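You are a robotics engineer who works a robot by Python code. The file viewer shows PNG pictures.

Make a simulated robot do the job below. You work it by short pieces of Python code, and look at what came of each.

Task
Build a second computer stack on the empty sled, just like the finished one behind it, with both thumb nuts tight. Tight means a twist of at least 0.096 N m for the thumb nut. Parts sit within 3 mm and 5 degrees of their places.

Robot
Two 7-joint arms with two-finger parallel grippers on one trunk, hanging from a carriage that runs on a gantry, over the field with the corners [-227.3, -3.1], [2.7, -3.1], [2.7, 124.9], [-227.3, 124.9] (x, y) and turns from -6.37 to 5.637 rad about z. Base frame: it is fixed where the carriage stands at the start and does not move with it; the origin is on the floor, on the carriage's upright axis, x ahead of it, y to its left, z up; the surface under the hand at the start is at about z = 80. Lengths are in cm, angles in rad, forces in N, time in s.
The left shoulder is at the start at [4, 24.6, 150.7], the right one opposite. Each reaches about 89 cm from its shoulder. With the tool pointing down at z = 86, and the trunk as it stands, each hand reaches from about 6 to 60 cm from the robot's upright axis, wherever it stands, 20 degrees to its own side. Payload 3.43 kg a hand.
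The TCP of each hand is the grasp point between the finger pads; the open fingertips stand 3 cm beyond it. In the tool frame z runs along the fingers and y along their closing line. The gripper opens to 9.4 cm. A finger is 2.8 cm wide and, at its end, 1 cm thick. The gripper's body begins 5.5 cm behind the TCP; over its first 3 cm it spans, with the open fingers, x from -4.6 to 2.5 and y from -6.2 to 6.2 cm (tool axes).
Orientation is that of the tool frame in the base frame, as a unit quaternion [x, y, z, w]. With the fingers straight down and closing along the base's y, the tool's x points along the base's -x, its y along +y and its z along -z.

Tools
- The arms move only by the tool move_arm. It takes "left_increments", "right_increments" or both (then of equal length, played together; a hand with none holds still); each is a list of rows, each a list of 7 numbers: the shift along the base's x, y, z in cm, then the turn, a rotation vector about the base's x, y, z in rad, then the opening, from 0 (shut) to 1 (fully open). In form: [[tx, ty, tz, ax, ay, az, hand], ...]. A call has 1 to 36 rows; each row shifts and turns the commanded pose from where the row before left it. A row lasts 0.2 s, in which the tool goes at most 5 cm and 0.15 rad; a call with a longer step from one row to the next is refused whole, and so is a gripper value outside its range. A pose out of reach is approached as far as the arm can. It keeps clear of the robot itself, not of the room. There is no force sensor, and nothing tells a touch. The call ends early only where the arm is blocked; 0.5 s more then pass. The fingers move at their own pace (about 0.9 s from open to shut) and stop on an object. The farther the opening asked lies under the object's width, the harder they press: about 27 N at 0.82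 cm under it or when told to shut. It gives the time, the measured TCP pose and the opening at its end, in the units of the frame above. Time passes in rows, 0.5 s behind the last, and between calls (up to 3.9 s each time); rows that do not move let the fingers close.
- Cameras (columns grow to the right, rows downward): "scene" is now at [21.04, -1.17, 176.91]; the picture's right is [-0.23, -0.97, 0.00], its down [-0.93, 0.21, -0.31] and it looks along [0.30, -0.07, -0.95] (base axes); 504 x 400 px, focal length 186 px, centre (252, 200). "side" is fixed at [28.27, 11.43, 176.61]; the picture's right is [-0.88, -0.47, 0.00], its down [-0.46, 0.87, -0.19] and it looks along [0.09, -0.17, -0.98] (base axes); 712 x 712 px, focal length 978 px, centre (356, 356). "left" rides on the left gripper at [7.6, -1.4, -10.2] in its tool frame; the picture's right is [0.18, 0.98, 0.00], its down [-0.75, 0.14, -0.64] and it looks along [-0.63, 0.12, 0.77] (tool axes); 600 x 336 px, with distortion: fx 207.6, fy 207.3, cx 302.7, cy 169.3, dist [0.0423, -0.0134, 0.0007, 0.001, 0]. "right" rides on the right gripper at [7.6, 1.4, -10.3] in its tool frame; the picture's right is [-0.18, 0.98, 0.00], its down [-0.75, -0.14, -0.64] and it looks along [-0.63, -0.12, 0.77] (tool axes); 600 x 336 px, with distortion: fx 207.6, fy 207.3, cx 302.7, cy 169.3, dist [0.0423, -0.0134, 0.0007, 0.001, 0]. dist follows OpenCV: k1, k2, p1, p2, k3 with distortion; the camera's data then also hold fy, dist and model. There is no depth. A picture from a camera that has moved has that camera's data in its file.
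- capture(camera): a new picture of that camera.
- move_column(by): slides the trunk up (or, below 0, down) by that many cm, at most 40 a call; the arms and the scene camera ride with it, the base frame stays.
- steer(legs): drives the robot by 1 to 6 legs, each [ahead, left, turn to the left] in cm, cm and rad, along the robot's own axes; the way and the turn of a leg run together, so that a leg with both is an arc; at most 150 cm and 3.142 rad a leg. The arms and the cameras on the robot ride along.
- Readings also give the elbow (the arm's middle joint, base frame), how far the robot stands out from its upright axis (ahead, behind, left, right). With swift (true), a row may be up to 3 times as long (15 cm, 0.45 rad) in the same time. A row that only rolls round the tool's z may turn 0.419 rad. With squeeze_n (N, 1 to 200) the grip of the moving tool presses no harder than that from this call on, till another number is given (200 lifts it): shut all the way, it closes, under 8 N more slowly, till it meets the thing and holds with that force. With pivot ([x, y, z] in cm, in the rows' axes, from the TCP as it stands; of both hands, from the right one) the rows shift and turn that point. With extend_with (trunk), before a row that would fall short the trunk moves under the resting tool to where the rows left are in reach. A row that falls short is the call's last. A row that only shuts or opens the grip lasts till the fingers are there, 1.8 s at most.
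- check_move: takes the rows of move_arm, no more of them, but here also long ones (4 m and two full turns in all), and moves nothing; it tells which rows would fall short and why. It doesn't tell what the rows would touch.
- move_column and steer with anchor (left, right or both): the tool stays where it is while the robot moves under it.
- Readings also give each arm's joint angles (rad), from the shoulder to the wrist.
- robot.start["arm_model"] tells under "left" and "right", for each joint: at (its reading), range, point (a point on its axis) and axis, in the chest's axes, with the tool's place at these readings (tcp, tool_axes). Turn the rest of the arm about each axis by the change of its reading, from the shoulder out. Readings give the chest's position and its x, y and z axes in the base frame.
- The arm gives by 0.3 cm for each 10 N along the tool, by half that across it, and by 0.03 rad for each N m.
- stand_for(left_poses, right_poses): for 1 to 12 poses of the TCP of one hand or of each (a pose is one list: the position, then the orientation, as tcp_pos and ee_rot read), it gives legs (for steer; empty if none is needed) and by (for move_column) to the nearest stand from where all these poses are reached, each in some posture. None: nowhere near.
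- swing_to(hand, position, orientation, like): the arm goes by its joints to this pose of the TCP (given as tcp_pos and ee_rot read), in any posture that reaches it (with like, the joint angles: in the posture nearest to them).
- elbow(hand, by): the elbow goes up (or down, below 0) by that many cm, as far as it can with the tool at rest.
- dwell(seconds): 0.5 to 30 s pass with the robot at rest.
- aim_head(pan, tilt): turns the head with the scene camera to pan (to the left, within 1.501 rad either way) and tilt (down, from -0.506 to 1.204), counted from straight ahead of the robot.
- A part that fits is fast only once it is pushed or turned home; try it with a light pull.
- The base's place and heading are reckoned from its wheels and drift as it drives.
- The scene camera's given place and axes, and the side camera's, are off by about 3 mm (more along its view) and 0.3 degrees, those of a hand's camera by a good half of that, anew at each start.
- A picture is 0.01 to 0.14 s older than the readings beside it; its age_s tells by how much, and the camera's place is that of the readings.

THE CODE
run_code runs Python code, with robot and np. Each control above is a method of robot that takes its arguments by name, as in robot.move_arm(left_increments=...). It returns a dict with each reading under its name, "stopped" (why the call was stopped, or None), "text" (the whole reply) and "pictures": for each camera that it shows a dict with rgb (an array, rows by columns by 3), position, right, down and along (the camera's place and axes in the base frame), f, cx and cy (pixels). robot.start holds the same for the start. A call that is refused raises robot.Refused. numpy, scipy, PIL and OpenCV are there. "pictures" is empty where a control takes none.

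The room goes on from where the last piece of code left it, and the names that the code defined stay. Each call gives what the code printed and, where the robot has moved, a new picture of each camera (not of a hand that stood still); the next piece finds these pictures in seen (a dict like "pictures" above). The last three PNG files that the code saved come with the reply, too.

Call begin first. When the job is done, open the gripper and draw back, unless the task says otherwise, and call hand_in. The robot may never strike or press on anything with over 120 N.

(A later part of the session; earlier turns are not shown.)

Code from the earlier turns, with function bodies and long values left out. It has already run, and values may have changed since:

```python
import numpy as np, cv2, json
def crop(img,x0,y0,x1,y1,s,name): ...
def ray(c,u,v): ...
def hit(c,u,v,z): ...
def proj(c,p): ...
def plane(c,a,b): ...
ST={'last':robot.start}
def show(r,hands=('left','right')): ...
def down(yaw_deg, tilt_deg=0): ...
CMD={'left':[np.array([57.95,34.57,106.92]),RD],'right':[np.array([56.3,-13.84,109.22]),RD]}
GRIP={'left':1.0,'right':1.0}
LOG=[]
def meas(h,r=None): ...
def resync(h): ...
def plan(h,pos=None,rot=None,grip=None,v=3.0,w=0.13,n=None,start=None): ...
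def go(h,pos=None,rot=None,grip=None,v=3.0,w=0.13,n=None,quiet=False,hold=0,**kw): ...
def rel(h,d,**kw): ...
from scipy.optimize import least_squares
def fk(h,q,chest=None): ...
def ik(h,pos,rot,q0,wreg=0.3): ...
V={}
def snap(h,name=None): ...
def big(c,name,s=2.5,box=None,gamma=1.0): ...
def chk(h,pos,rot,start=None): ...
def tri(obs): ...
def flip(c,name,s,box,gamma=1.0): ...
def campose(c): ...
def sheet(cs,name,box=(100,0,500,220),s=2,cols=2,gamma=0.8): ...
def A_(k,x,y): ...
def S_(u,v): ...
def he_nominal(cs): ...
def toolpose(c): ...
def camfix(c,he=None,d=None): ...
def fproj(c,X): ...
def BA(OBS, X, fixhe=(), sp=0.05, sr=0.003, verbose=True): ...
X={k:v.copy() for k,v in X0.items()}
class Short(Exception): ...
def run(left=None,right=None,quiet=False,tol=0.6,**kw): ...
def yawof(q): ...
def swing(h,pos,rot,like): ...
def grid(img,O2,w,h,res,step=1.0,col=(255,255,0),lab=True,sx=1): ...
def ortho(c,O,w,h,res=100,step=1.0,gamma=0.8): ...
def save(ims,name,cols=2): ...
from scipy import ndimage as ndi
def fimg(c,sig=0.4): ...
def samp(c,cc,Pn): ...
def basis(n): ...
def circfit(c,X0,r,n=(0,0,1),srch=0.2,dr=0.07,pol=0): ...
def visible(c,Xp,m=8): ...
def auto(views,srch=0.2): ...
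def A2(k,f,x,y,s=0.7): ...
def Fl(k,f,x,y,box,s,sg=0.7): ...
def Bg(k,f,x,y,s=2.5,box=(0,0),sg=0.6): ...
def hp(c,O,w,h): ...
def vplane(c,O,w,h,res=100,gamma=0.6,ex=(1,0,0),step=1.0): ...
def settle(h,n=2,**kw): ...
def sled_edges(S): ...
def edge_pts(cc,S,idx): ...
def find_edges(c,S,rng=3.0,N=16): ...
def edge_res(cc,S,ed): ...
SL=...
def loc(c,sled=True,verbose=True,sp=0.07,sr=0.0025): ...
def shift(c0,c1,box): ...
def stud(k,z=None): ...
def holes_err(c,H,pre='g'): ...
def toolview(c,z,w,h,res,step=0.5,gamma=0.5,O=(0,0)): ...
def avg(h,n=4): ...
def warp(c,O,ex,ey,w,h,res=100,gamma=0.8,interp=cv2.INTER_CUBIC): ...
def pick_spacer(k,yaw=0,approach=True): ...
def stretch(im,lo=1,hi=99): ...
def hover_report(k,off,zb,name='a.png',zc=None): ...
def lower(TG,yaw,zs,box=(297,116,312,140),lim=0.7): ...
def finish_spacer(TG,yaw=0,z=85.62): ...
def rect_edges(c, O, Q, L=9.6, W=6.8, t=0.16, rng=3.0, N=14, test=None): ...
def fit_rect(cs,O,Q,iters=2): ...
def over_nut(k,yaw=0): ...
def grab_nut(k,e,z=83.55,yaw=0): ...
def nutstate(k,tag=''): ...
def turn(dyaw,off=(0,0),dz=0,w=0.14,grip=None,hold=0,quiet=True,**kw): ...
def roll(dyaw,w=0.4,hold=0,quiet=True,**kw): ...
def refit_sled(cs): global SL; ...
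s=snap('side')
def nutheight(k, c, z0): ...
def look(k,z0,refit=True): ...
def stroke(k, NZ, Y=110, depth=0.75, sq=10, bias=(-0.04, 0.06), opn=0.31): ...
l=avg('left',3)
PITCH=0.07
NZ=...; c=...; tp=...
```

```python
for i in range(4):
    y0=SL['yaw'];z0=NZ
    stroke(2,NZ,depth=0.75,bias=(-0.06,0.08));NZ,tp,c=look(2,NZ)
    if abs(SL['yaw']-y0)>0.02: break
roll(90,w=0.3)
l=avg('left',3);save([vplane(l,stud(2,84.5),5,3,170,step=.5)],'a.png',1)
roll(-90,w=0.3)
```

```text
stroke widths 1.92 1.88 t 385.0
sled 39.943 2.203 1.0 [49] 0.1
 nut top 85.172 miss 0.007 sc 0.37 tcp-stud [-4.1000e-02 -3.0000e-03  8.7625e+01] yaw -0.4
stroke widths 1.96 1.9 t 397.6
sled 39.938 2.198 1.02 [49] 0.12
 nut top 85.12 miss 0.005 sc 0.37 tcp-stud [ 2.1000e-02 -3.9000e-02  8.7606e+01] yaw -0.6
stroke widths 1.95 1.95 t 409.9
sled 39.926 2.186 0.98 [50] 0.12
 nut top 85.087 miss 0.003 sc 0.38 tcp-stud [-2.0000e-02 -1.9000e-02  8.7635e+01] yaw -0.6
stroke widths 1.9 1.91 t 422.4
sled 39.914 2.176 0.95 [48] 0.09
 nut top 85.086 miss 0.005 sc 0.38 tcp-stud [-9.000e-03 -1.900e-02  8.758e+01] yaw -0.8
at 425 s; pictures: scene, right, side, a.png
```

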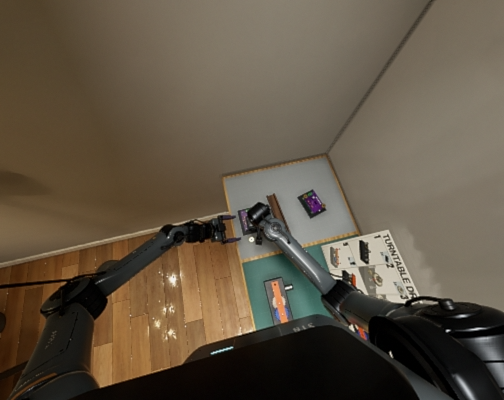

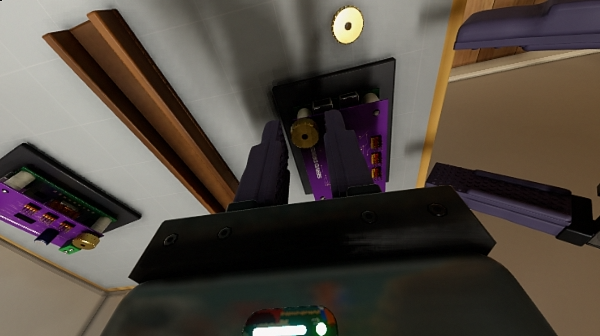

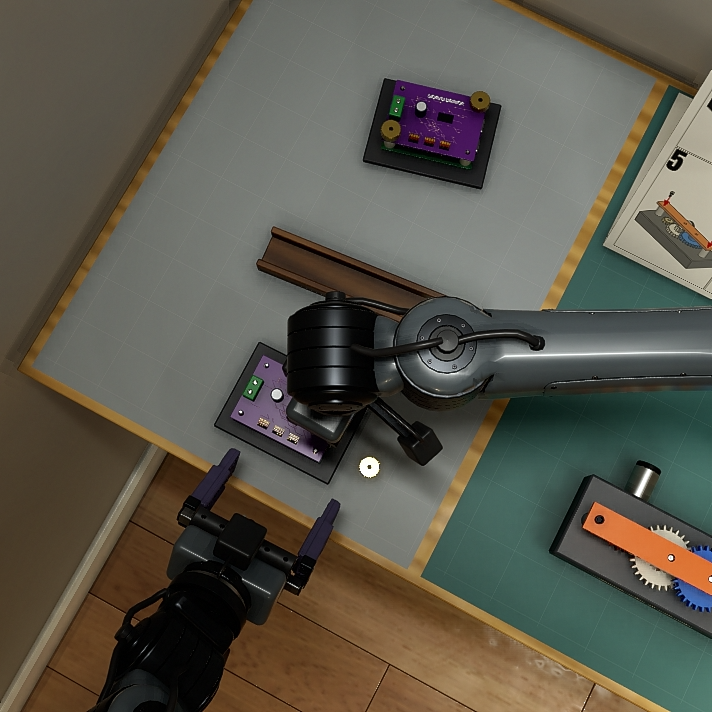

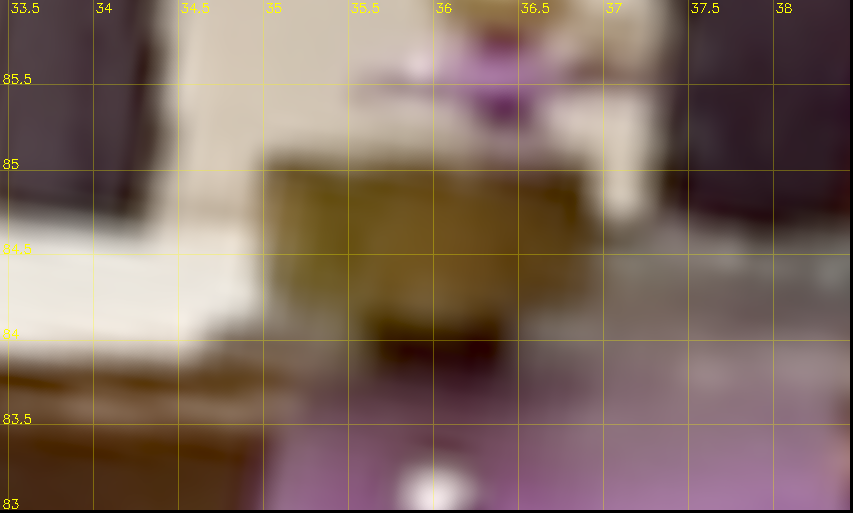

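```python
for h,p,q,pm,qm,j in LOG[-32:]:
    print(h,p.round(2),(pm-p).round(2),round(yawof(q),1),np.degrees((qm*q.inv()).as_rotvec()).round(2),j)
print(ST['last']['text'])
```

```text
right [36.08 -0.56 87.96] [-0.11  0.09  0.11] -0.0 [ 0.   -0.11 -0.57] [-0.079, 0.044, -0.487, 1.649, -0.024, -1.557, 0.522]
right [36.08 -0.56 87.96] [-0.18  0.04  0.03] 110.0 [-0.   -0.   -0.21] [-0.003, 0.017, -0.33, 1.567, -0.93, -1.548, -0.654]
right [36.08 -0.56 87.96] [-0.17  0.09  0.03] 110.0 [ 0.25 -0.04 -0.46] [-0.003, 0.016, -0.328, 1.567, -0.93, -1.548, -0.654]
right [36.08 -0.56 87.92] [-0.07  0.05  0.27] -110.0 [-0.07  0.09 -0.94] [-0.023, 0.003, -0.642, 1.58, 0.857, -1.555, 1.721]
right [36.08 -0.56 87.92] [-0.12  0.11  0.33] -110.0 [-0.16  0.03 -0.36] [-0.023, 0.002, -0.644, 1.578, 0.853, -1.553, 1.717]
right [36.08 -0.56 87.92] [-0.01  0.09  0.21] 0.0 [ 0.   -0.11 -0.46] [-0.075, 0.042, -0.482, 1.648, -0.038, -1.56, 0.529]
right [36.05 -0.55 87.42] [-0.13  0.14  0.22] -0.0 [ 0.    0.   -0.69] [-0.077, 0.042, -0.483, 1.634, -0.035, -1.546, 0.532]
right [36.05 -0.55 87.42] [-0.05  0.12  0.3 ] 110.0 [-0.04 -0.25 -0.3 ] [0.012, 0.037, -0.36, 1.548, -0.942, -1.524, -0.613]
right [36.05 -0.55 87.42] [-0.03  0.12  0.3 ] 110.0 [-0.04 -0.25 -0.88] [0.01, 0.038, -0.358, 1.55, -0.939, -1.522, -0.609]
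right [36.05 -0.55 87.38] [-0.    0.11  0.3 ] -110.0 [-0.04  0.25 -0.78] [-0.026, -0.016, -0.627, 1.557, 0.864, -1.534, 1.696]
right [36.05 -0.55 87.38] [-0.    0.12  0.3 ] -110.0 [-0.04  0.25 -0.62] [-0.026, -0.016, -0.627, 1.557, 0.864, -1.534, 1.695]
right [36.05 -0.55 87.38] [-0.1   0.11  0.34] 0.0 [-0.34 -0.23 -0.46] [-0.073, 0.047, -0.494, 1.634, -0.03, -1.546, 0.536]
right [36.04 -0.55 87.39] [-0.07  0.1   0.34] -0.0 [-0.23 -0.23 -0.8 ] [-0.073, 0.047, -0.494, 1.634, -0.028, -1.546, 0.536]
right [36.04 -0.55 87.39] [0.05 0.05 0.2 ] 110.0 [-0.03  0.16 -0.62] [0.01, 0.028, -0.346, 1.545, -0.942, -1.534, -0.621]
right [36.04 -0.55 87.39] [0.04 0.06 0.18] 110.0 [ 0.04  0.25 -0.62] [0.01, 0.028, -0.346, 1.545, -0.942, -1.532, -0.621]
right [36.04 -0.55 87.35] [-0.03  0.05  0.26] -110.0 [-0.09 -0.07 -0.62] [-0.026, -0.016, -0.628, 1.555, 0.867, -1.531, 1.693]
right [36.04 -0.55 87.35] [-0.03  0.05  0.26] -110.0 [-0.09 -0.07 -0.78] [-0.026, -0.017, -0.627, 1.555, 0.869, -1.531, 1.693]
right [36.04 -0.55 87.35] [-0.03  0.    0.29] 0.0 [ 0.11  0.11 -0.69] [-0.075, 0.037, -0.48, 1.628, -0.031, -1.548, 0.525]
right [36.04 -0.56 87.34] [-0.05  0.08  0.31] -0.0 [ 0.    0.23 -0.8 ] [-0.075, 0.037, -0.478, 1.63, -0.031, -1.548, 0.527]
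right [36.04 -0.56 87.34] [-0.07  0.01  0.25] 110.0 [ 0.03 -0.16 -0.62] [0.012, 0.038, -0.361, 1.546, -0.935, -1.524, -0.613]
right [36.04 -0.56 87.34] [-0.05 -0.03  0.25] 110.0 [-0.13 -0.19 -0.88] [0.012, 0.038, -0.36, 1.548, -0.935, -1.524, -0.613]
right [36.04 -0.56 87.3 ] [-0.02  0.03  0.26] -110.0 [-0.13  0.19 -0.94] [-0.026, -0.016, -0.623, 1.555, 0.853, -1.534, 1.707]
right [36.04 -0.56 87.3 ] [-0.02  0.03  0.27] -110.0 [-0.13  0.19 -0.94] [-0.026, -0.016, -0.625, 1.555, 0.855, -1.534, 1.707]
right [36.04 -0.56 87.3 ] [-0.11 -0.03  0.32] 0.0 [ 0.   0.  -0.8] [-0.077, 0.042, -0.483, 1.634, -0.044, -1.543, 0.541]
right [36.03 -0.57 87.31] [-0.07 -0.02  0.32] -0.0 [ 0.    0.   -0.92] [-0.077, 0.042, -0.482, 1.634, -0.042, -1.543, 0.543]
right [36.03 -0.57 87.31] [-0.09  0.01  0.27] 110.0 [-0.   -0.   -0.94] [0.014, 0.037, -0.356, 1.545, -0.949, -1.524, -0.599]
right [36.03 -0.57 87.31] [-0.07  0.01  0.27] 110.0 [-0.09  0.07 -1.04] [0.014, 0.037, -0.358, 1.543, -0.948, -1.524, -0.595]
right [36.03 -0.57 87.26] [-0.06 -0.02  0.36] -110.0 [ 0.03  0.16 -1.03] [-0.026, -0.014, -0.627, 1.56, 0.869, -1.536, 1.696]
right [36.03 -0.57 87.26] [-0.06 -0.02  0.36] -110.0 [-0.13  0.19 -1.03] [-0.026, -0.014, -0.628, 1.56, 0.871, -1.536, 1.696]
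right [36.03 -0.57 87.26] [-0.11 -0.02  0.3 ] 0.0 [-0.23 -0.23 -0.92] [-0.075, 0.047, -0.492, 1.634, -0.024, -1.545, 0.536]
right [36.03 -0.57 87.26] [-0.01 -0.04  0.34] 90.0 [-0.24 -0.08 -0.81] [-0.019, 0.033, -0.367, 1.578, -0.768, -1.539, -0.422]
right [36.03 -0.57 87.26] [-0.14  0.04  0.43] 0.0 [ 0.11  0.23 -1.49] [-0.077, 0.038, -0.487, 1.632, -0.002, -1.55, 0.515]
clock: 425.4
left_tcp_pos: [37.12, 11.12, 86.4]
left_ee_rot: [0.633, 0.647, -0.298, 0.303]
left_width: 9.39
left_joint angles: [0.613, 0.618, -1.468, 1.407, -0.473, 0.159, 0.428]
left_elbow: [21.26, 48.86, 120.6]
right_tcp_pos: [35.89, -0.53, 87.69]
right_ee_rot: [0.013, 1.0, 0.001, -0.002]
right_width: 2.91
right_joint angles: [-0.077, 0.038, -0.487, 1.632, -0.002, -1.55, 0.515]
right_elbow: [4.53, -17.47, 110.49]
right joints allow a turn about the tool's z of: [2.967, -6.109]
trunk travel left (down, up): [-68.0, 10.1]
robot x, y, heading: [0.02, 7.17, 0.001]
stands out: [43.3, 9.4, 49.2, 31.4]
chest position: [0.1, 7.11, 144.69]
chest axes: [[1.0, 0.0001, 0.0], [-0.0001, 1.0, 0.0001], [0.0, -0.0001, 1.0]]
head pan, tilt: [-0.229, 1.255]
at 425 s; pictures: none, as the robot has not moved
```

```python
def sync(h='right'):
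    resync(h);c=avg(h,2)
    tp,tq=loc(c,verbose=False) if h=='right' else camfix(c)['tool']
    CMD[h]=[tp.copy(),tq];return c
def unwrap(c,ctr,zt,a0=-100,a1=100,r=0.97,res=3):
    cc=camfix(c);d=cc['position']-ctr;base=np.degrees(np.arctan2(d[1],d[0]))
    th=np.arange(a0,a1,1/res)+round(base/10)*10;t=np.radians(th)
    prof=[(rr,zt) for rr in np.arange(0.6,r,0.01)]+[(r,z) for z in np.arange(zt,zt-0.9,-0.01)]
    Pn=np.array([[ [ctr[0]+rr*np.cos(a),ctr[1]+rr*np.sin(a),z] for a in t] for rr,z in prof])
    uv=fproj(cc,Pn.reshape(-1,3)).reshape(len(prof),len(t),2).astype(np.float32)
    img=cv2.remap(np.asarray(c['rgb']).astype(np.float32),uv[...,0],uv[...,1],cv2.INTER_CUBIC)
    return th,img
c=sync();c=avg('right',8);loc(c)
th,im=unwrap(c,stud(2,85.07),85.07);t=[stretch(im)]
th,im=unwrap(V['g8'],X['nut1'],81.33);t.append(stretch(im))
th,im=unwrap(V['g8'],X['nut2'],81.33);t.append(stretch(im))
th,im=unwrap(V['p6'],X['mn4'],85.05);t.append(stretch(im))
save([cv2.resize(a,None,fx=2,fy=2) for a in t],'a.png',1)
big(c,'b.png',14,(280,105,335,160),0.6)
```

```text
loc right ['nut2'] 43 tcp [35.944 -0.486 87.632] vs cmd [ 0.002  0.    -0.005] [ 0.     -0.0001  0.0002] res 0.29
at 425 s; pictures: a.png, b.png
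```

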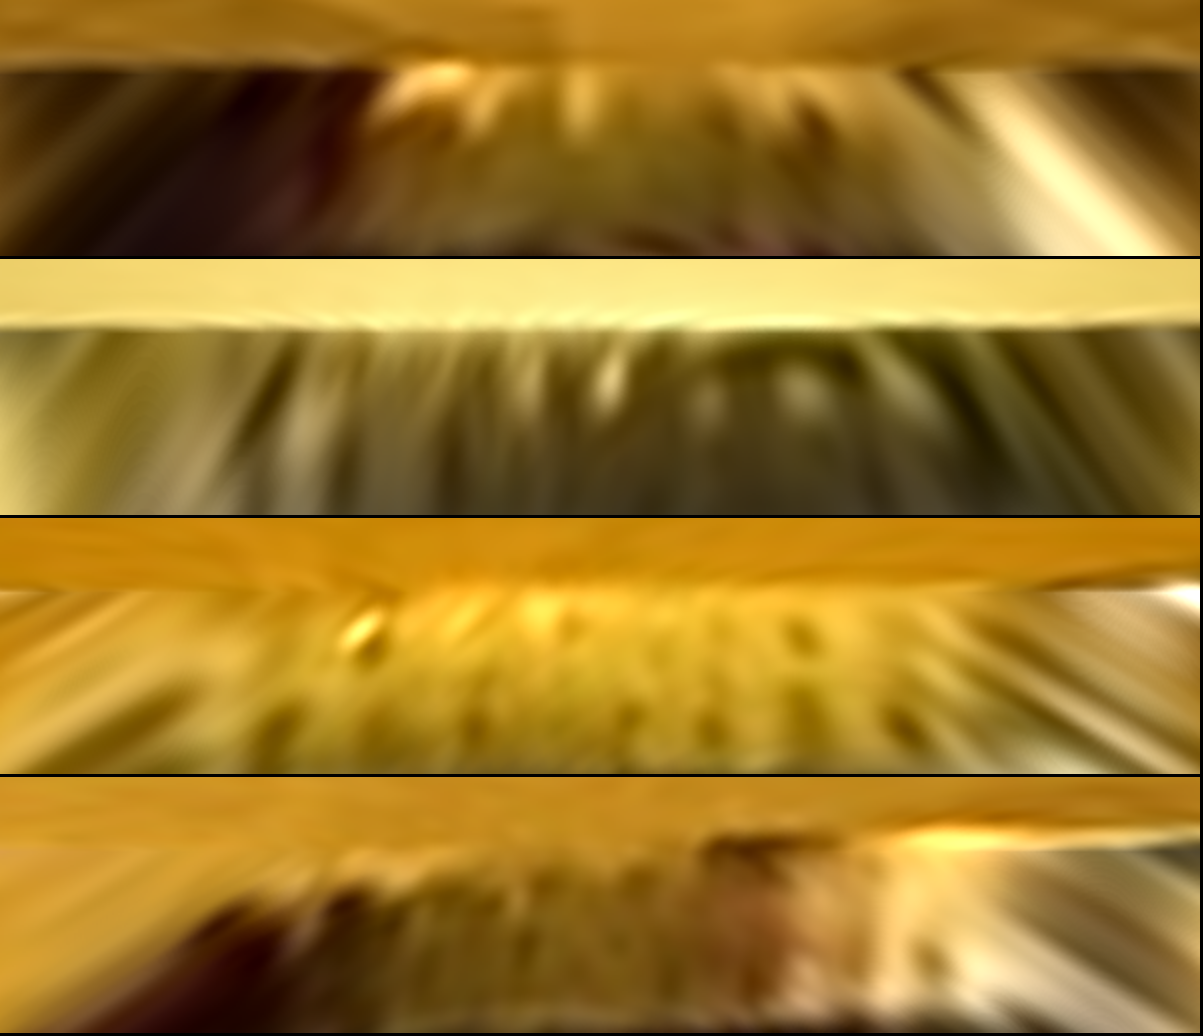

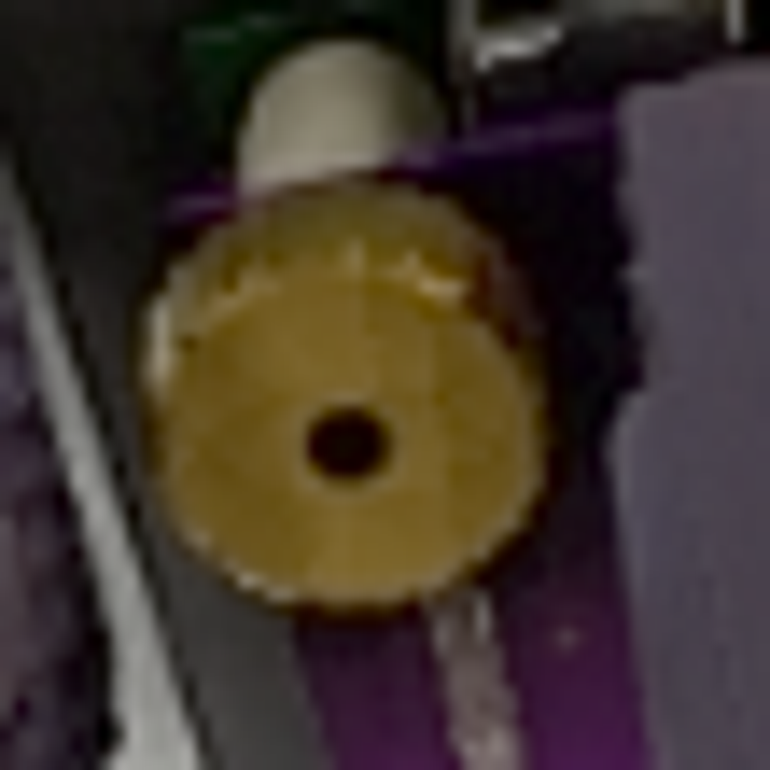

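```python
s=stud(2);go('right',[s[0],s[1],85.06-0.75+2.97],down(0),n=2)
c0=avg('right',8);loc(c0)
go('right',grip=0.0,n=1,squeeze_n=200)
tiles=[]
def topview(c,k,z):
    return stretch(warp(c,stud(k,z),[1,0,0],[0,1,0],2.6,2.6,110,1.0),15,99)
y0=SL['yaw']
for i in range(5):
    c=avg('right',8);refit_sled([snap('side')]);tp,tq=loc(c,verbose=False);print(i,round(yawof(tq),2),ST['last']['right_width'],(tp-stud(2,0)).round(2));tiles.append(topview(c,2,85.06))
    if abs(SL['yaw']-y0)>0.03 or i==4: break
    turn(-6,w=0.05)
save(tiles,'a.png',5)
```

```text
right t=426.2 cmd=[35.95 -0.49 87.28] err=[-0.15  0.01  0.12] rerr=[-0.    -0.004  0.   ] w=2.91 el=[4.12, -17.62, 110.6] j=[-0.077, 0.044, -0.49, 1.625, -0.01, -1.534, 0.503] chz=144.69
loc right ['nut2'] 40 tcp [35.948 -0.523 87.321] vs cmd [-0.005 -0.028  0.041] [ 0.0003 -0.0034  0.0023] res 0.26
right t=427.1 cmd=[35.95 -0.49 87.28] err=[-0.15  0.03  0.12] rerr=[-0.    -0.004  0.   ] w=1.87 el=[4.12, -17.62, 110.6] j=[-0.077, 0.044, -0.49, 1.625, -0.01, -1.534, 0.503] chz=144.69
sled 39.914 2.177 0.96 [49] 0.09
0 0.1 1.87 [-1.000e-02 -1.000e-02  8.733e+01]
sled 39.914 2.177 0.95 [48] 0.08
1 -5.49 1.86 [ 4.000e-02 -2.000e-02  8.733e+01]
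sled 39.913 2.176 0.94 [50] 0.1
2 -11.52 1.88 [ 5.000e-02 -2.000e-02  8.732e+01]
sled 39.913 2.176 0.94 [46] 0.1
3 -17.64 1.88 [ 5.000e-02 -2.000e-02  8.727e+01]
sled 39.914 2.176 0.95 [48] 0.1
4 -23.43 1.88 [ 4.000e-02 -2.000e-02  8.726e+01]
at 431 s; pictures: scene, right, side, a.png
```

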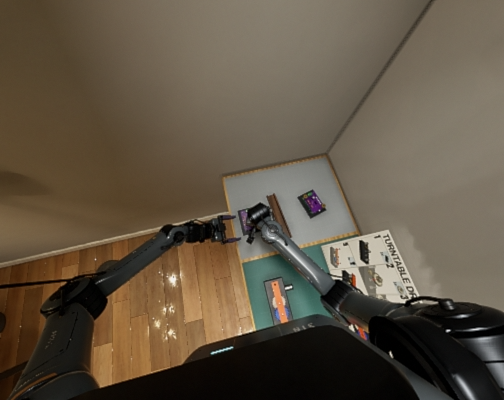

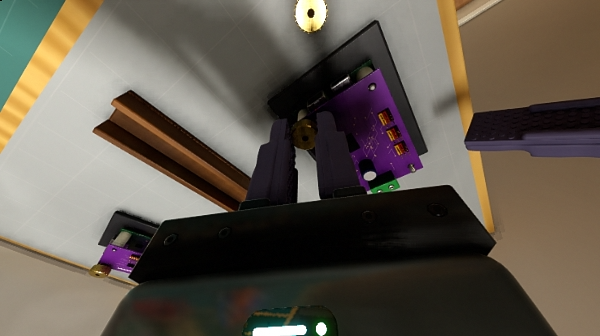

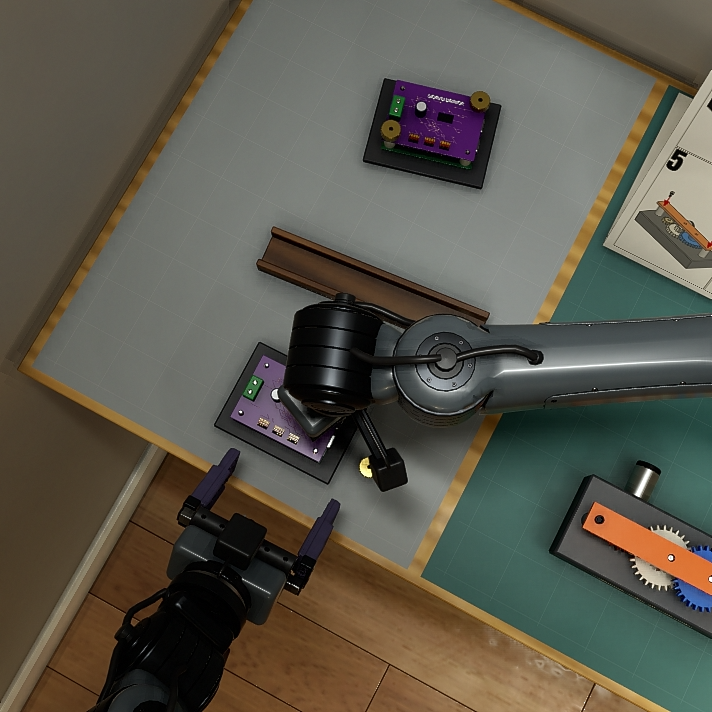

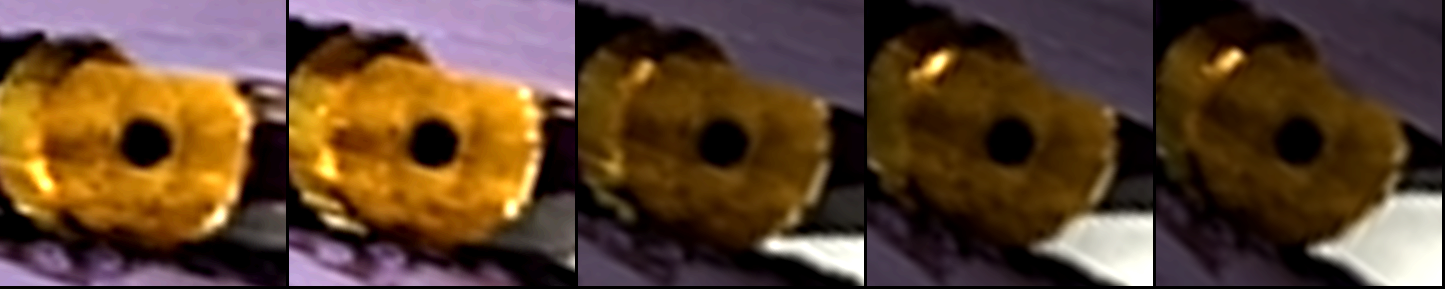

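```python
def creep(k,n,step=12,lim=0.025):
    y0=SL['yaw']
    for i in range(n):
        turn(-step,w=0.07,dz=-0.07*step/360);refit_sled([snap('side')])
        p,q=meas('right');print('  yaw',round(yawof(q),1),'lag',round(np.degrees((q*CMD['right'][1].inv()).as_rotvec()[2]),2),ST['last']['right_width'])
        if abs(SL['yaw']-y0)>lim: return True
    return False
hit_=creep(2,8)
print(hit_)
```

```text
sled 39.916 2.176 0.95 [45] 0.07
  yaw -35.6 lag 0.36 1.88
sled 39.922 2.176 0.9 [41] 0.04
  yaw -47.8 lag 0.2 1.91
sled 39.919 2.176 0.92 [39] 0.05
  yaw -59.6 lag 0.41 1.85
sled 39.916 2.177 0.95 [42] 0.08
  yaw -71.9 lag 0.14 1.89
sled 39.916 2.177 0.94 [42] 0.06
  yaw -83.8 lag 0.16 1.88
sled 39.917 2.176 0.93 [39] 0.06
  yaw -95.4 lag 0.57 1.86
sled 39.917 2.179 0.95 [39] 0.06
  yaw -108.0 lag 0.02 1.9
sled 39.916 2.18 0.97 [43] 0.06
  yaw -119.6 lag 0.41 1.87
False
at 438 s; pictures: scene, right, side
```

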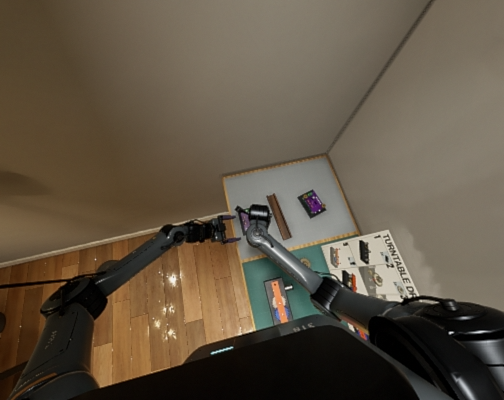

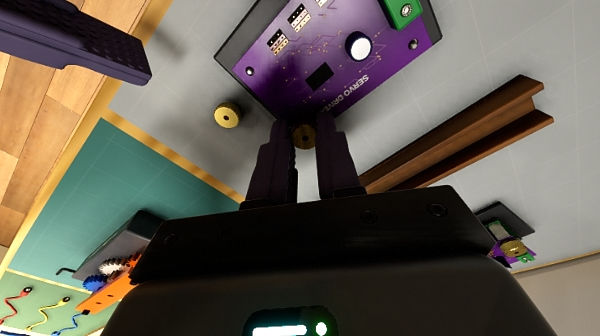

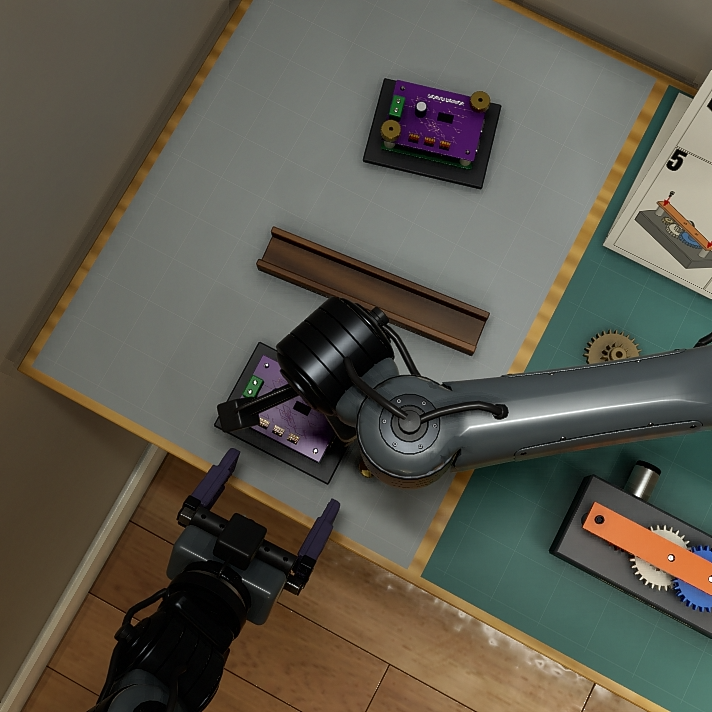

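```python
go('right',grip=0.31,n=1,quiet=True);roll(120,w=0.3);sync()
go('right',c0['tp'][0]+c0['d'][:3],down(0),n=1)
c1=avg('right',8);loc(c1);print(nutheight(2,c0,85.06),nutheight(2,c1,85.06))
def nuttex(c,k,z=85.06,res=200):
    Xf,uv,sc=circfit(c,stud(k,z),0.2,srch=0.3,pol=1)
    im=warp(c,Xf,[1,0,0],[0,1,0],3.2,2.6,res,1.0).astype(float).mean(2)
    yy,xx=np.mgrid[:im.shape[0],:im.shape[1]];rr=np.hypot(xx-im.shape[1]/2,yy-im.shape[0]/2)/res;m=(rr>.35)&(rr<.8)
    a,b=im[m].mean(),im[m].std();g=np.clip(128+(im-a)/b*35,0,255).astype(np.uint8);return np.dstack([g]*3)
save([nuttex(c0,2),nuttex(c1,2)],'a.png',2)
```

```text
right t=441.2 cmd=[35.95 -0.52 87.32] err=[ 0.01  0.   -0.11] rerr=[ 0.002  0.008 -0.008] w=2.95 el=[4.08, -17.04, 110.39] j=[-0.075, 0.035, -0.476, 1.62, -0.021, -1.543, 0.506] chz=144.69
loc right ['nut2'] 41 tcp [35.967 -0.581 87.269] vs cmd [ 0.019 -0.058 -0.052] [ 0.0017  0.0056 -0.0049] res 0.26
(np.float64(85.09170819731615), np.float64(0.0031473347761289275), np.float32(0.37475336)) (np.float64(85.07486942633913), np.float64(0.006508737719000852), np.float32(0.37733442))
at 441 s; pictures: scene, right, side, a.png
```

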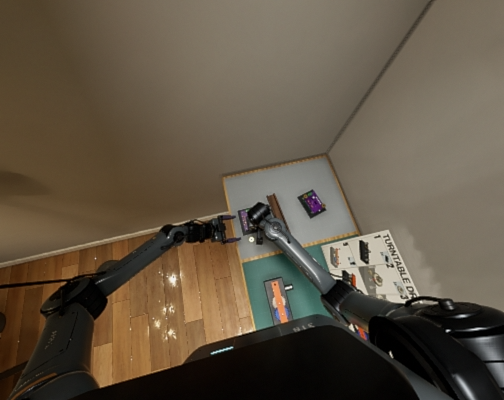

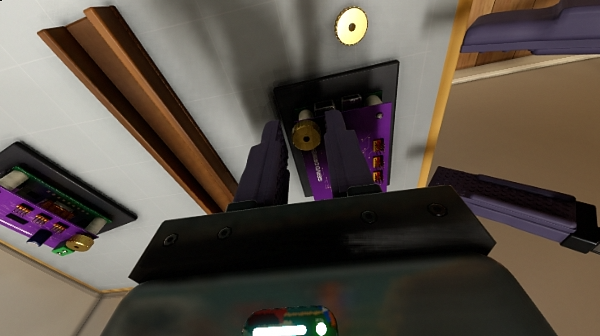

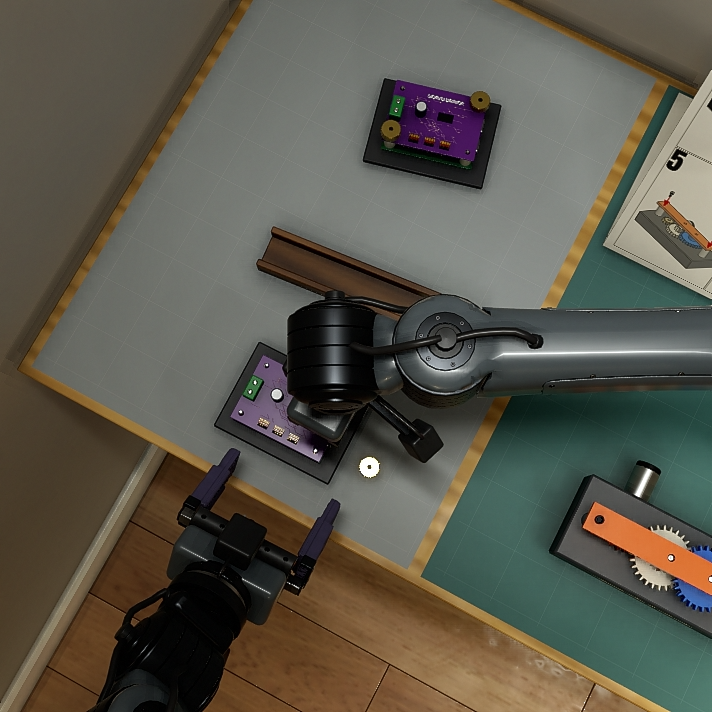

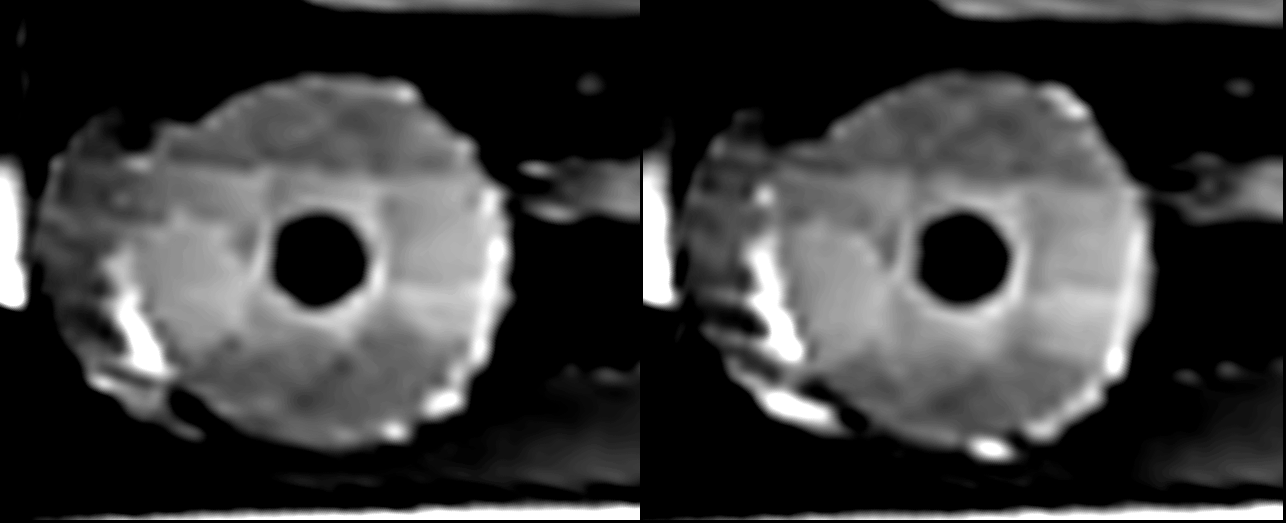

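```python
def rimspec(c,ctr,ms=range(12,41),rs=(0.86,0.9,0.94,0.98,1.02)):
    Xf,uv,sc=circfit(c,ctr,0.2,srch=0.3,pol=1);cc=camfix(c)
    t=np.linspace(0,2*np.pi,720,endpoint=False);g=np.log(np.asarray(c['rgb']).astype(float)[...,:2].mean(2)+8)
    out=[]
    for r_ in rs:
        uv=fproj(cc,Xf+r_*np.stack([np.cos(t),np.sin(t),0*t],1));v=ndi.map_coordinates(g,[uv[:,1],uv[:,0]],order=3)
        v=v-ndi.gaussian_filter1d(v,14,mode='wrap');v=v/(ndi.gaussian_filter1d(abs(v),25,mode='wrap')+.02)
        out.append([np.mean(v*np.exp(-1j*m*t)) for m in ms])
    return np.array(out)
ms=list(range(12,41))
for n,c,ctr in [('c0',c0,stud(2,85.07)),('c1',c1,stud(2,85.07)),('n1',V['n1'],X['nut1']),('g8',V['g8'],X['nut1']),('s3',V['s3'],X['nut2']),('k8',V['k8'],X['nut2']),('S0',V['S0'],X['nut1']),('S0',V['S0'],X['nut2']),('m2',V['m2'],X['mn4'])]:
    F=rimspec(c,ctr);a=abs(F.mean(0));o=np.argsort(-a)[:3];print(n,[(ms[i],round(a[i],2),round(np.degrees(-np.angle(F.mean(0)[i]))/ms[i],1)) for i in o])
```

```text
c0 [(20, np.float64(0.13), np.float64(5.9)), (18, np.float64(0.12), np.float64(-3.1)), (21, np.float64(0.12), np.float64(1.6))]
c1 [(23, np.float64(0.13), np.float64(-3.2)), (22, np.float64(0.12), np.float64(-1.0)), (26, np.float64(0.12), np.float64(-6.6))]
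n1 [(17, np.float64(0.17), np.float64(6.9)), (25, np.float64(0.16), np.float64(3.1)), (20, np.float64(0.1), np.float64(6.0))]
g8 [(25, np.float64(0.09), np.float64(-6.1)), (22, np.float64(0.08), np.float64(0.8)), (23, np.float64(0.08), np.float64(2.3))]
s3 [(24, np.float64(0.12), np.float64(2.5)), (23, np.float64(0.12), np.float64(6.0)), (16, np.float64(0.1), np.float64(-0.4))]
k8 [(25, np.float64(0.09), np.float64(-0.8)), (26, np.float64(0.09), np.float64(-0.4)), (22, np.float64(0.07), np.float64(-0.4))]
S0 [(23, np.float64(0.18), np.float64(1.1)), (24, np.float64(0.17), np.float64(-2.2)), (17, np.float64(0.13), np.float64(4.6))]
S0 [(24, np.float64(0.21), np.float64(2.4)), (18, np.float64(0.19), np.float64(8.2)), (26, np.float64(0.18), np.float64(4.8))]
m2 [(23, np.float64(0.18), np.float64(0.9)), (24, np.float64(0.17), np.float64(-1.2)), (22, np.float64(0.11), np.float64(2.6))]
at 441 s; pictures: none, as the robot has not moved
```

```python
def nutside(k,n=8):
    l=avg('left',n);return l
def nut_dz(l0,l1,k,zt=85.05):
    # vertical shift of the nut's top edge between two left pictures
    out=[]
    for l in (l0,l1):
        l['tp']=l0['tp'] if 'tp' in l0 else toolpose(l0)
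        im=warp(l,stud(k,zt),[1,0,0],[0,0,1],1.4,1.0,200,1.0).astype(float)[...,2].mean(1)
        d=-np.gradient(ndi.gaussian_filter1d(im,3));j=np.argmax(d[40:160])+40;w=np.clip(d[j-25:j+26]-0.3*d[j],0,None)
        out.append(zt+0.5-((w*np.arange(j-25,j+26)).sum()/w.sum()+.5)/200)
    return np.round(out,3)
def tight_stroke(k,NZ,Y=110,depth=0.75,sq=200,chunk=44):
    # starts and ends open at yaw +Y
    sync();s=stud(k);go('right',[s[0],s[1],NZ-depth+2.97],down(Y),n=1,quiet=True)
    go('right',grip=0.0,n=1,squeeze_n=sq,quiet=True);y0=SL['yaw'];ws=[];done=0
    while done<2*Y-1:
        turn(-chunk,w=0.1);done+=chunk;refit_sled([snap('side')]);ws.append(ST['last']['right_width'])
        if abs(SL['yaw']-y0)>0.025: print('sled follows');break
    go('right',grip=0.31,n=1,quiet=True);roll(done,w=0.3);print('widths',ws)
    return done<2*Y-1
roll(110,w=0.3);L2a=nutside(2)
f=tight_stroke(2,85.05,chunk=22);L2b=nutside(2);print(nut_dz(L2a,L2b,2))
save([vplane(l,stud(2,84.5),4,3,170,step=.5) for l in (L2a,L2b)],'a.png',2)
```

```text
sled 39.888 2.164 0.82 [47] 0.08
sled 39.889 2.165 0.82 [44] 0.07
sled 39.889 2.163 0.82 [45] 0.08
sled 39.888 2.163 0.8 [49] 0.08
sled 39.888 2.163 0.8 [49] 0.09
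sled 39.887 2.163 0.78 [51] 0.1
sled 39.893 2.162 0.78 [41] 0.04
sled 39.89 2.159 0.85 [40] 0.09
sled 39.891 2.162 0.8 [40] 0.07
sled 39.892 2.165 0.82 [42] 0.06
widths [1.85, 1.89, 1.89, 1.86, 1.86, 1.85, 1.86, 1.86, 1.86, 1.87]
[85.07  85.068]
at 460 s; pictures: scene, right, side, a.png
```

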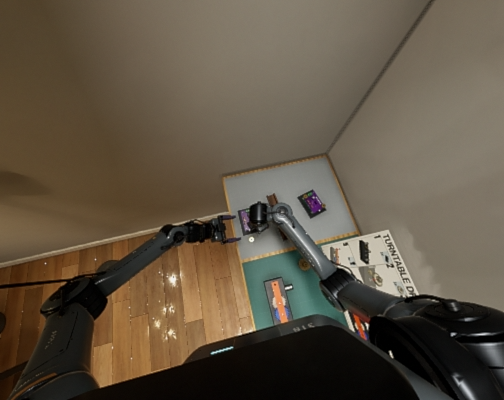

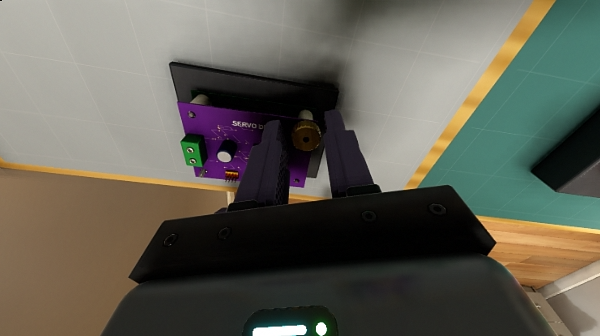

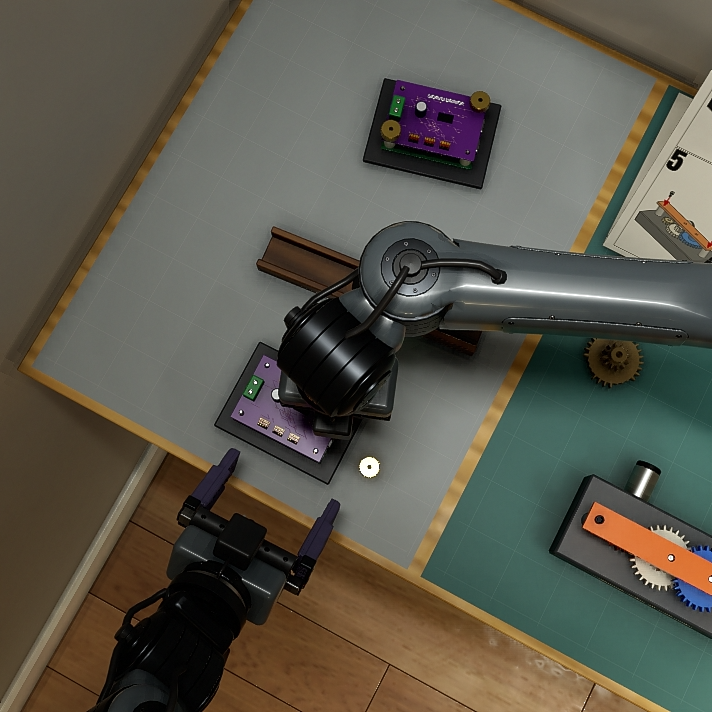

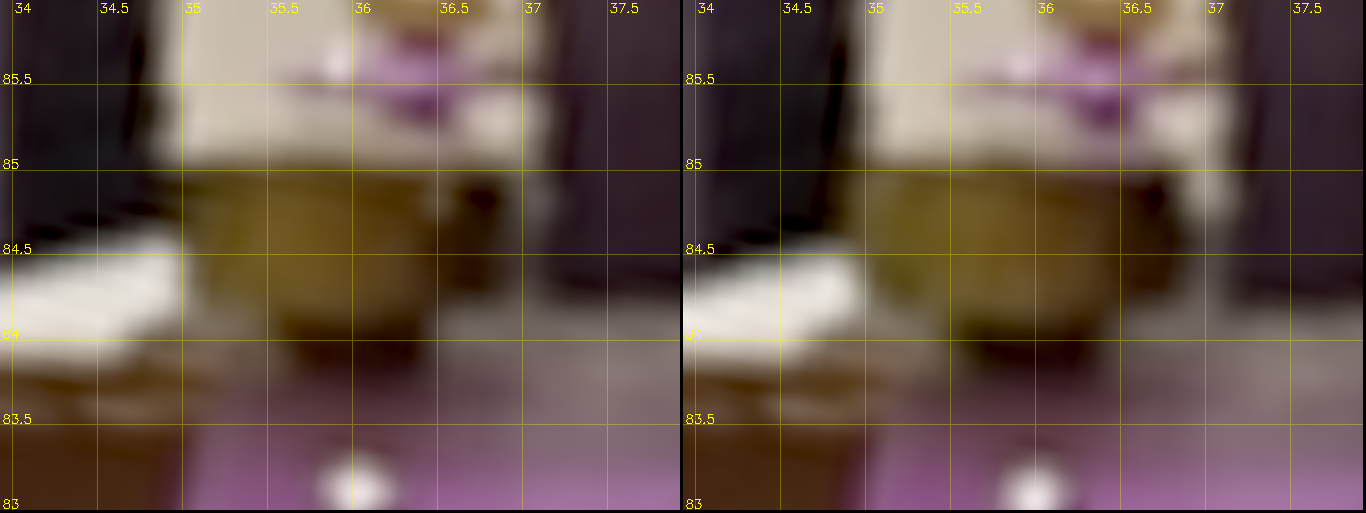

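```python
def vyaw(n=3):
    c=avg('right',n);tp,tq=loc(c,verbose=False,sp=0.15,sr=0.01);return yawof(tq),tp
roll(-60,w=0.3)
def springback(k,NZ,depth,sq,step=8,reps=3):
    out=[]
    for i in range(reps):
        go('right',grip=0.0,n=1,squeeze_n=sq,quiet=True)
        turn(-step,w=0.04,hold=2);refit_sled([snap('side')]);y1,p1=vyaw();j1=ST['last']['right_joint angles']
        go('right',grip=0.26,n=1,quiet=True);refit_sled([snap('side')]);y2,p2=vyaw();j2=ST['last']['right_joint angles']
        out.append(y1-y2);print('  spring-back deg',round(y1-y2,3),'-> N m',round(np.radians(y1-y2)/0.03,3),(p2-p1).round(3),np.round(np.array(j2)-j1,3))
    return out
sync();s=stud(2);go('right',[s[0],s[1],85.06-0.75+2.97],n=1,quiet=True)
o=springback(2,85.06,0.75,200,reps=4)
```

```text
sled 39.867 2.177 0.57 [46] 0.08
sled 39.867 2.177 0.57 [46] 0.09
  spring-back deg 0.13 -> N m 0.075 [-0.02  -0.015 -0.012] [0. 0. 0. 0. 0. 0. 0.]
sled 39.865 2.178 0.56 [46] 0.07
sled 39.865 2.177 0.56 [46] 0.07
  spring-back deg -0.029 -> N m -0.017 [ 0.001 -0.005 -0.011] [0. 0. 0. 0. 0. 0. 0.]
sled 39.864 2.177 0.54 [48] 0.08
sled 39.864 2.177 0.54 [48] 0.08
  spring-back deg 0.002 -> N m 0.001 [-0.006 -0.002  0.003] [0. 0. 0. 0. 0. 0. 0.]
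sled 39.862 2.176 0.55 [52] 0.11
sled 39.861 2.176 0.54 [52] 0.12
  spring-back deg 0.398 -> N m 0.231 [-0.057 -0.043  0.135] [0. 0. 0. 0. 0. 0. 0.]
at 474 s; pictures: scene, right, side
```

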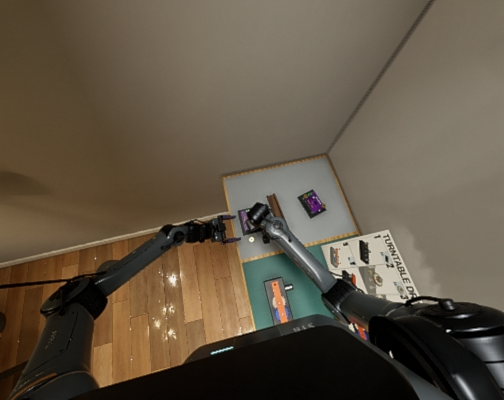

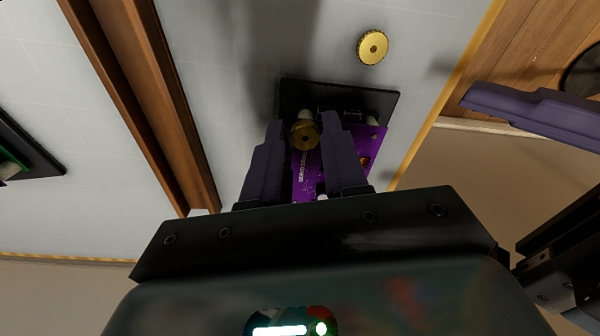

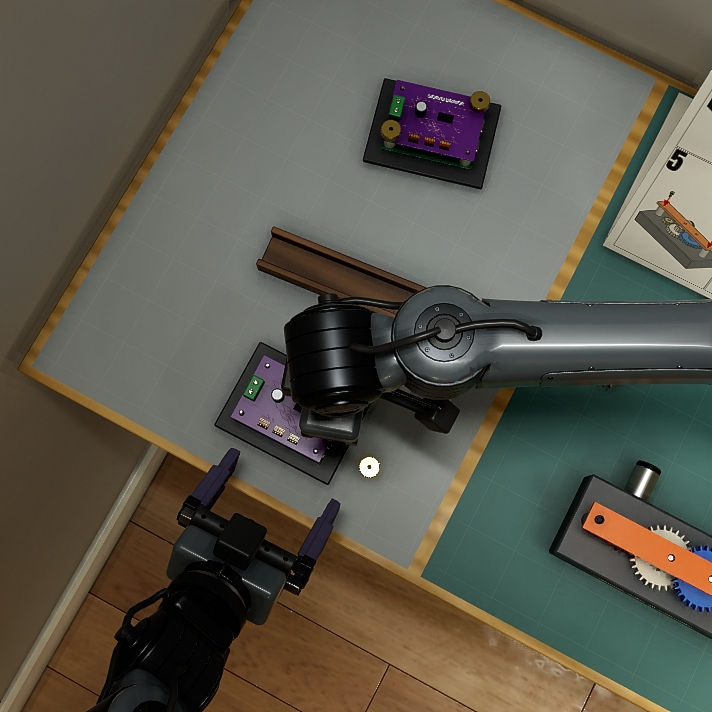

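```python
def axial_test(k,NZ,d0=0.45,steps=(0.3,0.2,0.15,0.15,0.15,0.15),sq=200):
    sync();s=stud(k);go('right',[s[0],s[1],NZ-d0+2.97+0.3],n=1,quiet=True);rel('right',[0,0,-0.3],v=0.1,quiet=True,hold=1)
    go('right',grip=0.0,n=1,squeeze_n=sq,quiet=True)
    ca=avg('right',4);tp0,_=loc(ca,verbose=False);z0=CMD['right'][0][2];print('start',tp0.round(3),ST['last']['right_width'])
    for d in steps:
        rel('right',[0,0,-d],v=0.08,quiet=True,hold=1,tol=1.5);c=avg('right',4);tp,_=loc(c,verbose=False,sp=0.3)
        dc=z0-CMD['right'][0][2];dm=tp0[2]-tp[2];print(' asked',round(dc,2),'moved',round(dm,3),'force N',round((dc-dm)*33,1),'read',ST['last']['right_tcp_pos'][2],ST['last']['right_width'])
        if dm>0.35: break
    dc=z0-CMD['right'][0][2]
    rel('right',[0,0,max(0,dc-dm-0.05)],v=0.1,quiet=True,tol=1.5)
    go('right',grip=0.28,n=1,quiet=True,tol=1.5);sync()
axial_test(2,85.06)
```

```text
start [35.981 -0.402 87.434] 1.9
 asked 0.3 moved 0.062 force N 7.8 read 87.46 1.9
 asked 0.5 moved 0.13 force N 12.2 read 87.43 1.9
 asked 0.65 moved 0.234 force N 13.7 read 87.38 1.9
 asked 0.8 moved 0.282 force N 17.1 read 87.25 1.91
 asked 0.95 moved 0.364 force N 19.3 read 86.9 1.9
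at 482 s; pictures: scene, side
```

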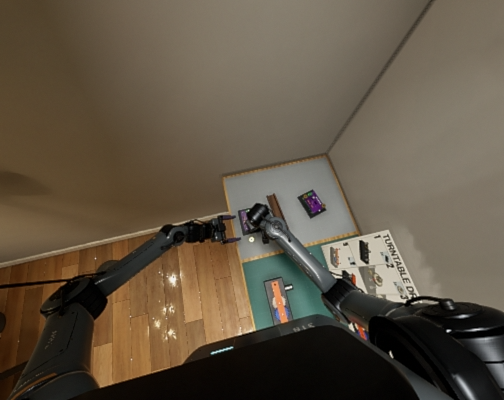

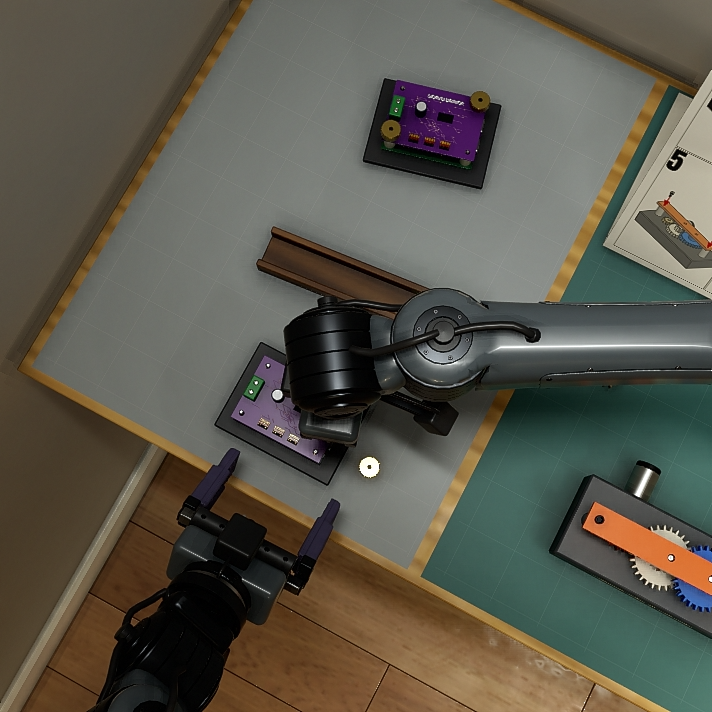

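```python
rel('right',[0,0,4],v=1,grip=0.36,quiet=True)
go('right',[40,0,91.5],down(0),quiet=True);refit_sled([snap('side')])
go('right',[44,3,90],down(0),quiet=True);c=avg('right');V['t1']=c;loc(c)
go('right',[44,3,90],down(70),quiet=True);c=avg('right');V['t2']=c;loc(c)
go('right',[32,-4,92],down(0),quiet=True);s=snap('side');V['S3']=s;refit_sled([s])
go('left',[43.5,9.5,86.3],down(271.5,50),quiet=True);l=avg('left');V['t3']=l
s4=stud(4);print(s4)
save([vplane(l,[43,3.3,84.3],6,3,200,step=.5)],'a.png',1)
save([ortho(V[k],[43.5,3.8,84.75],6,5,100,0.5,0.6) for k in ('t1','t2','S3')],'b.png',3)
```

```text
sled 39.825 2.203 0.12 [41] 0.12
loc right [] 27 tcp [44.041  3.121 89.9  ] vs cmd [ 0.041  0.121 -0.1  ] [-0.0005  0.0045  0.0024] res 0.21
loc right ['nut2'] 21 tcp [44.025  3.058 89.891] vs cmd [ 0.025  0.058 -0.109] [-0.0008  0.0035  0.0024] res 1.19
sled 39.832 2.193 0.13 [60] 0.14
[43.82082859  4.79717672 84.5       ]
at 491 s; pictures: scene, right, left, side, a.png, b.png
```

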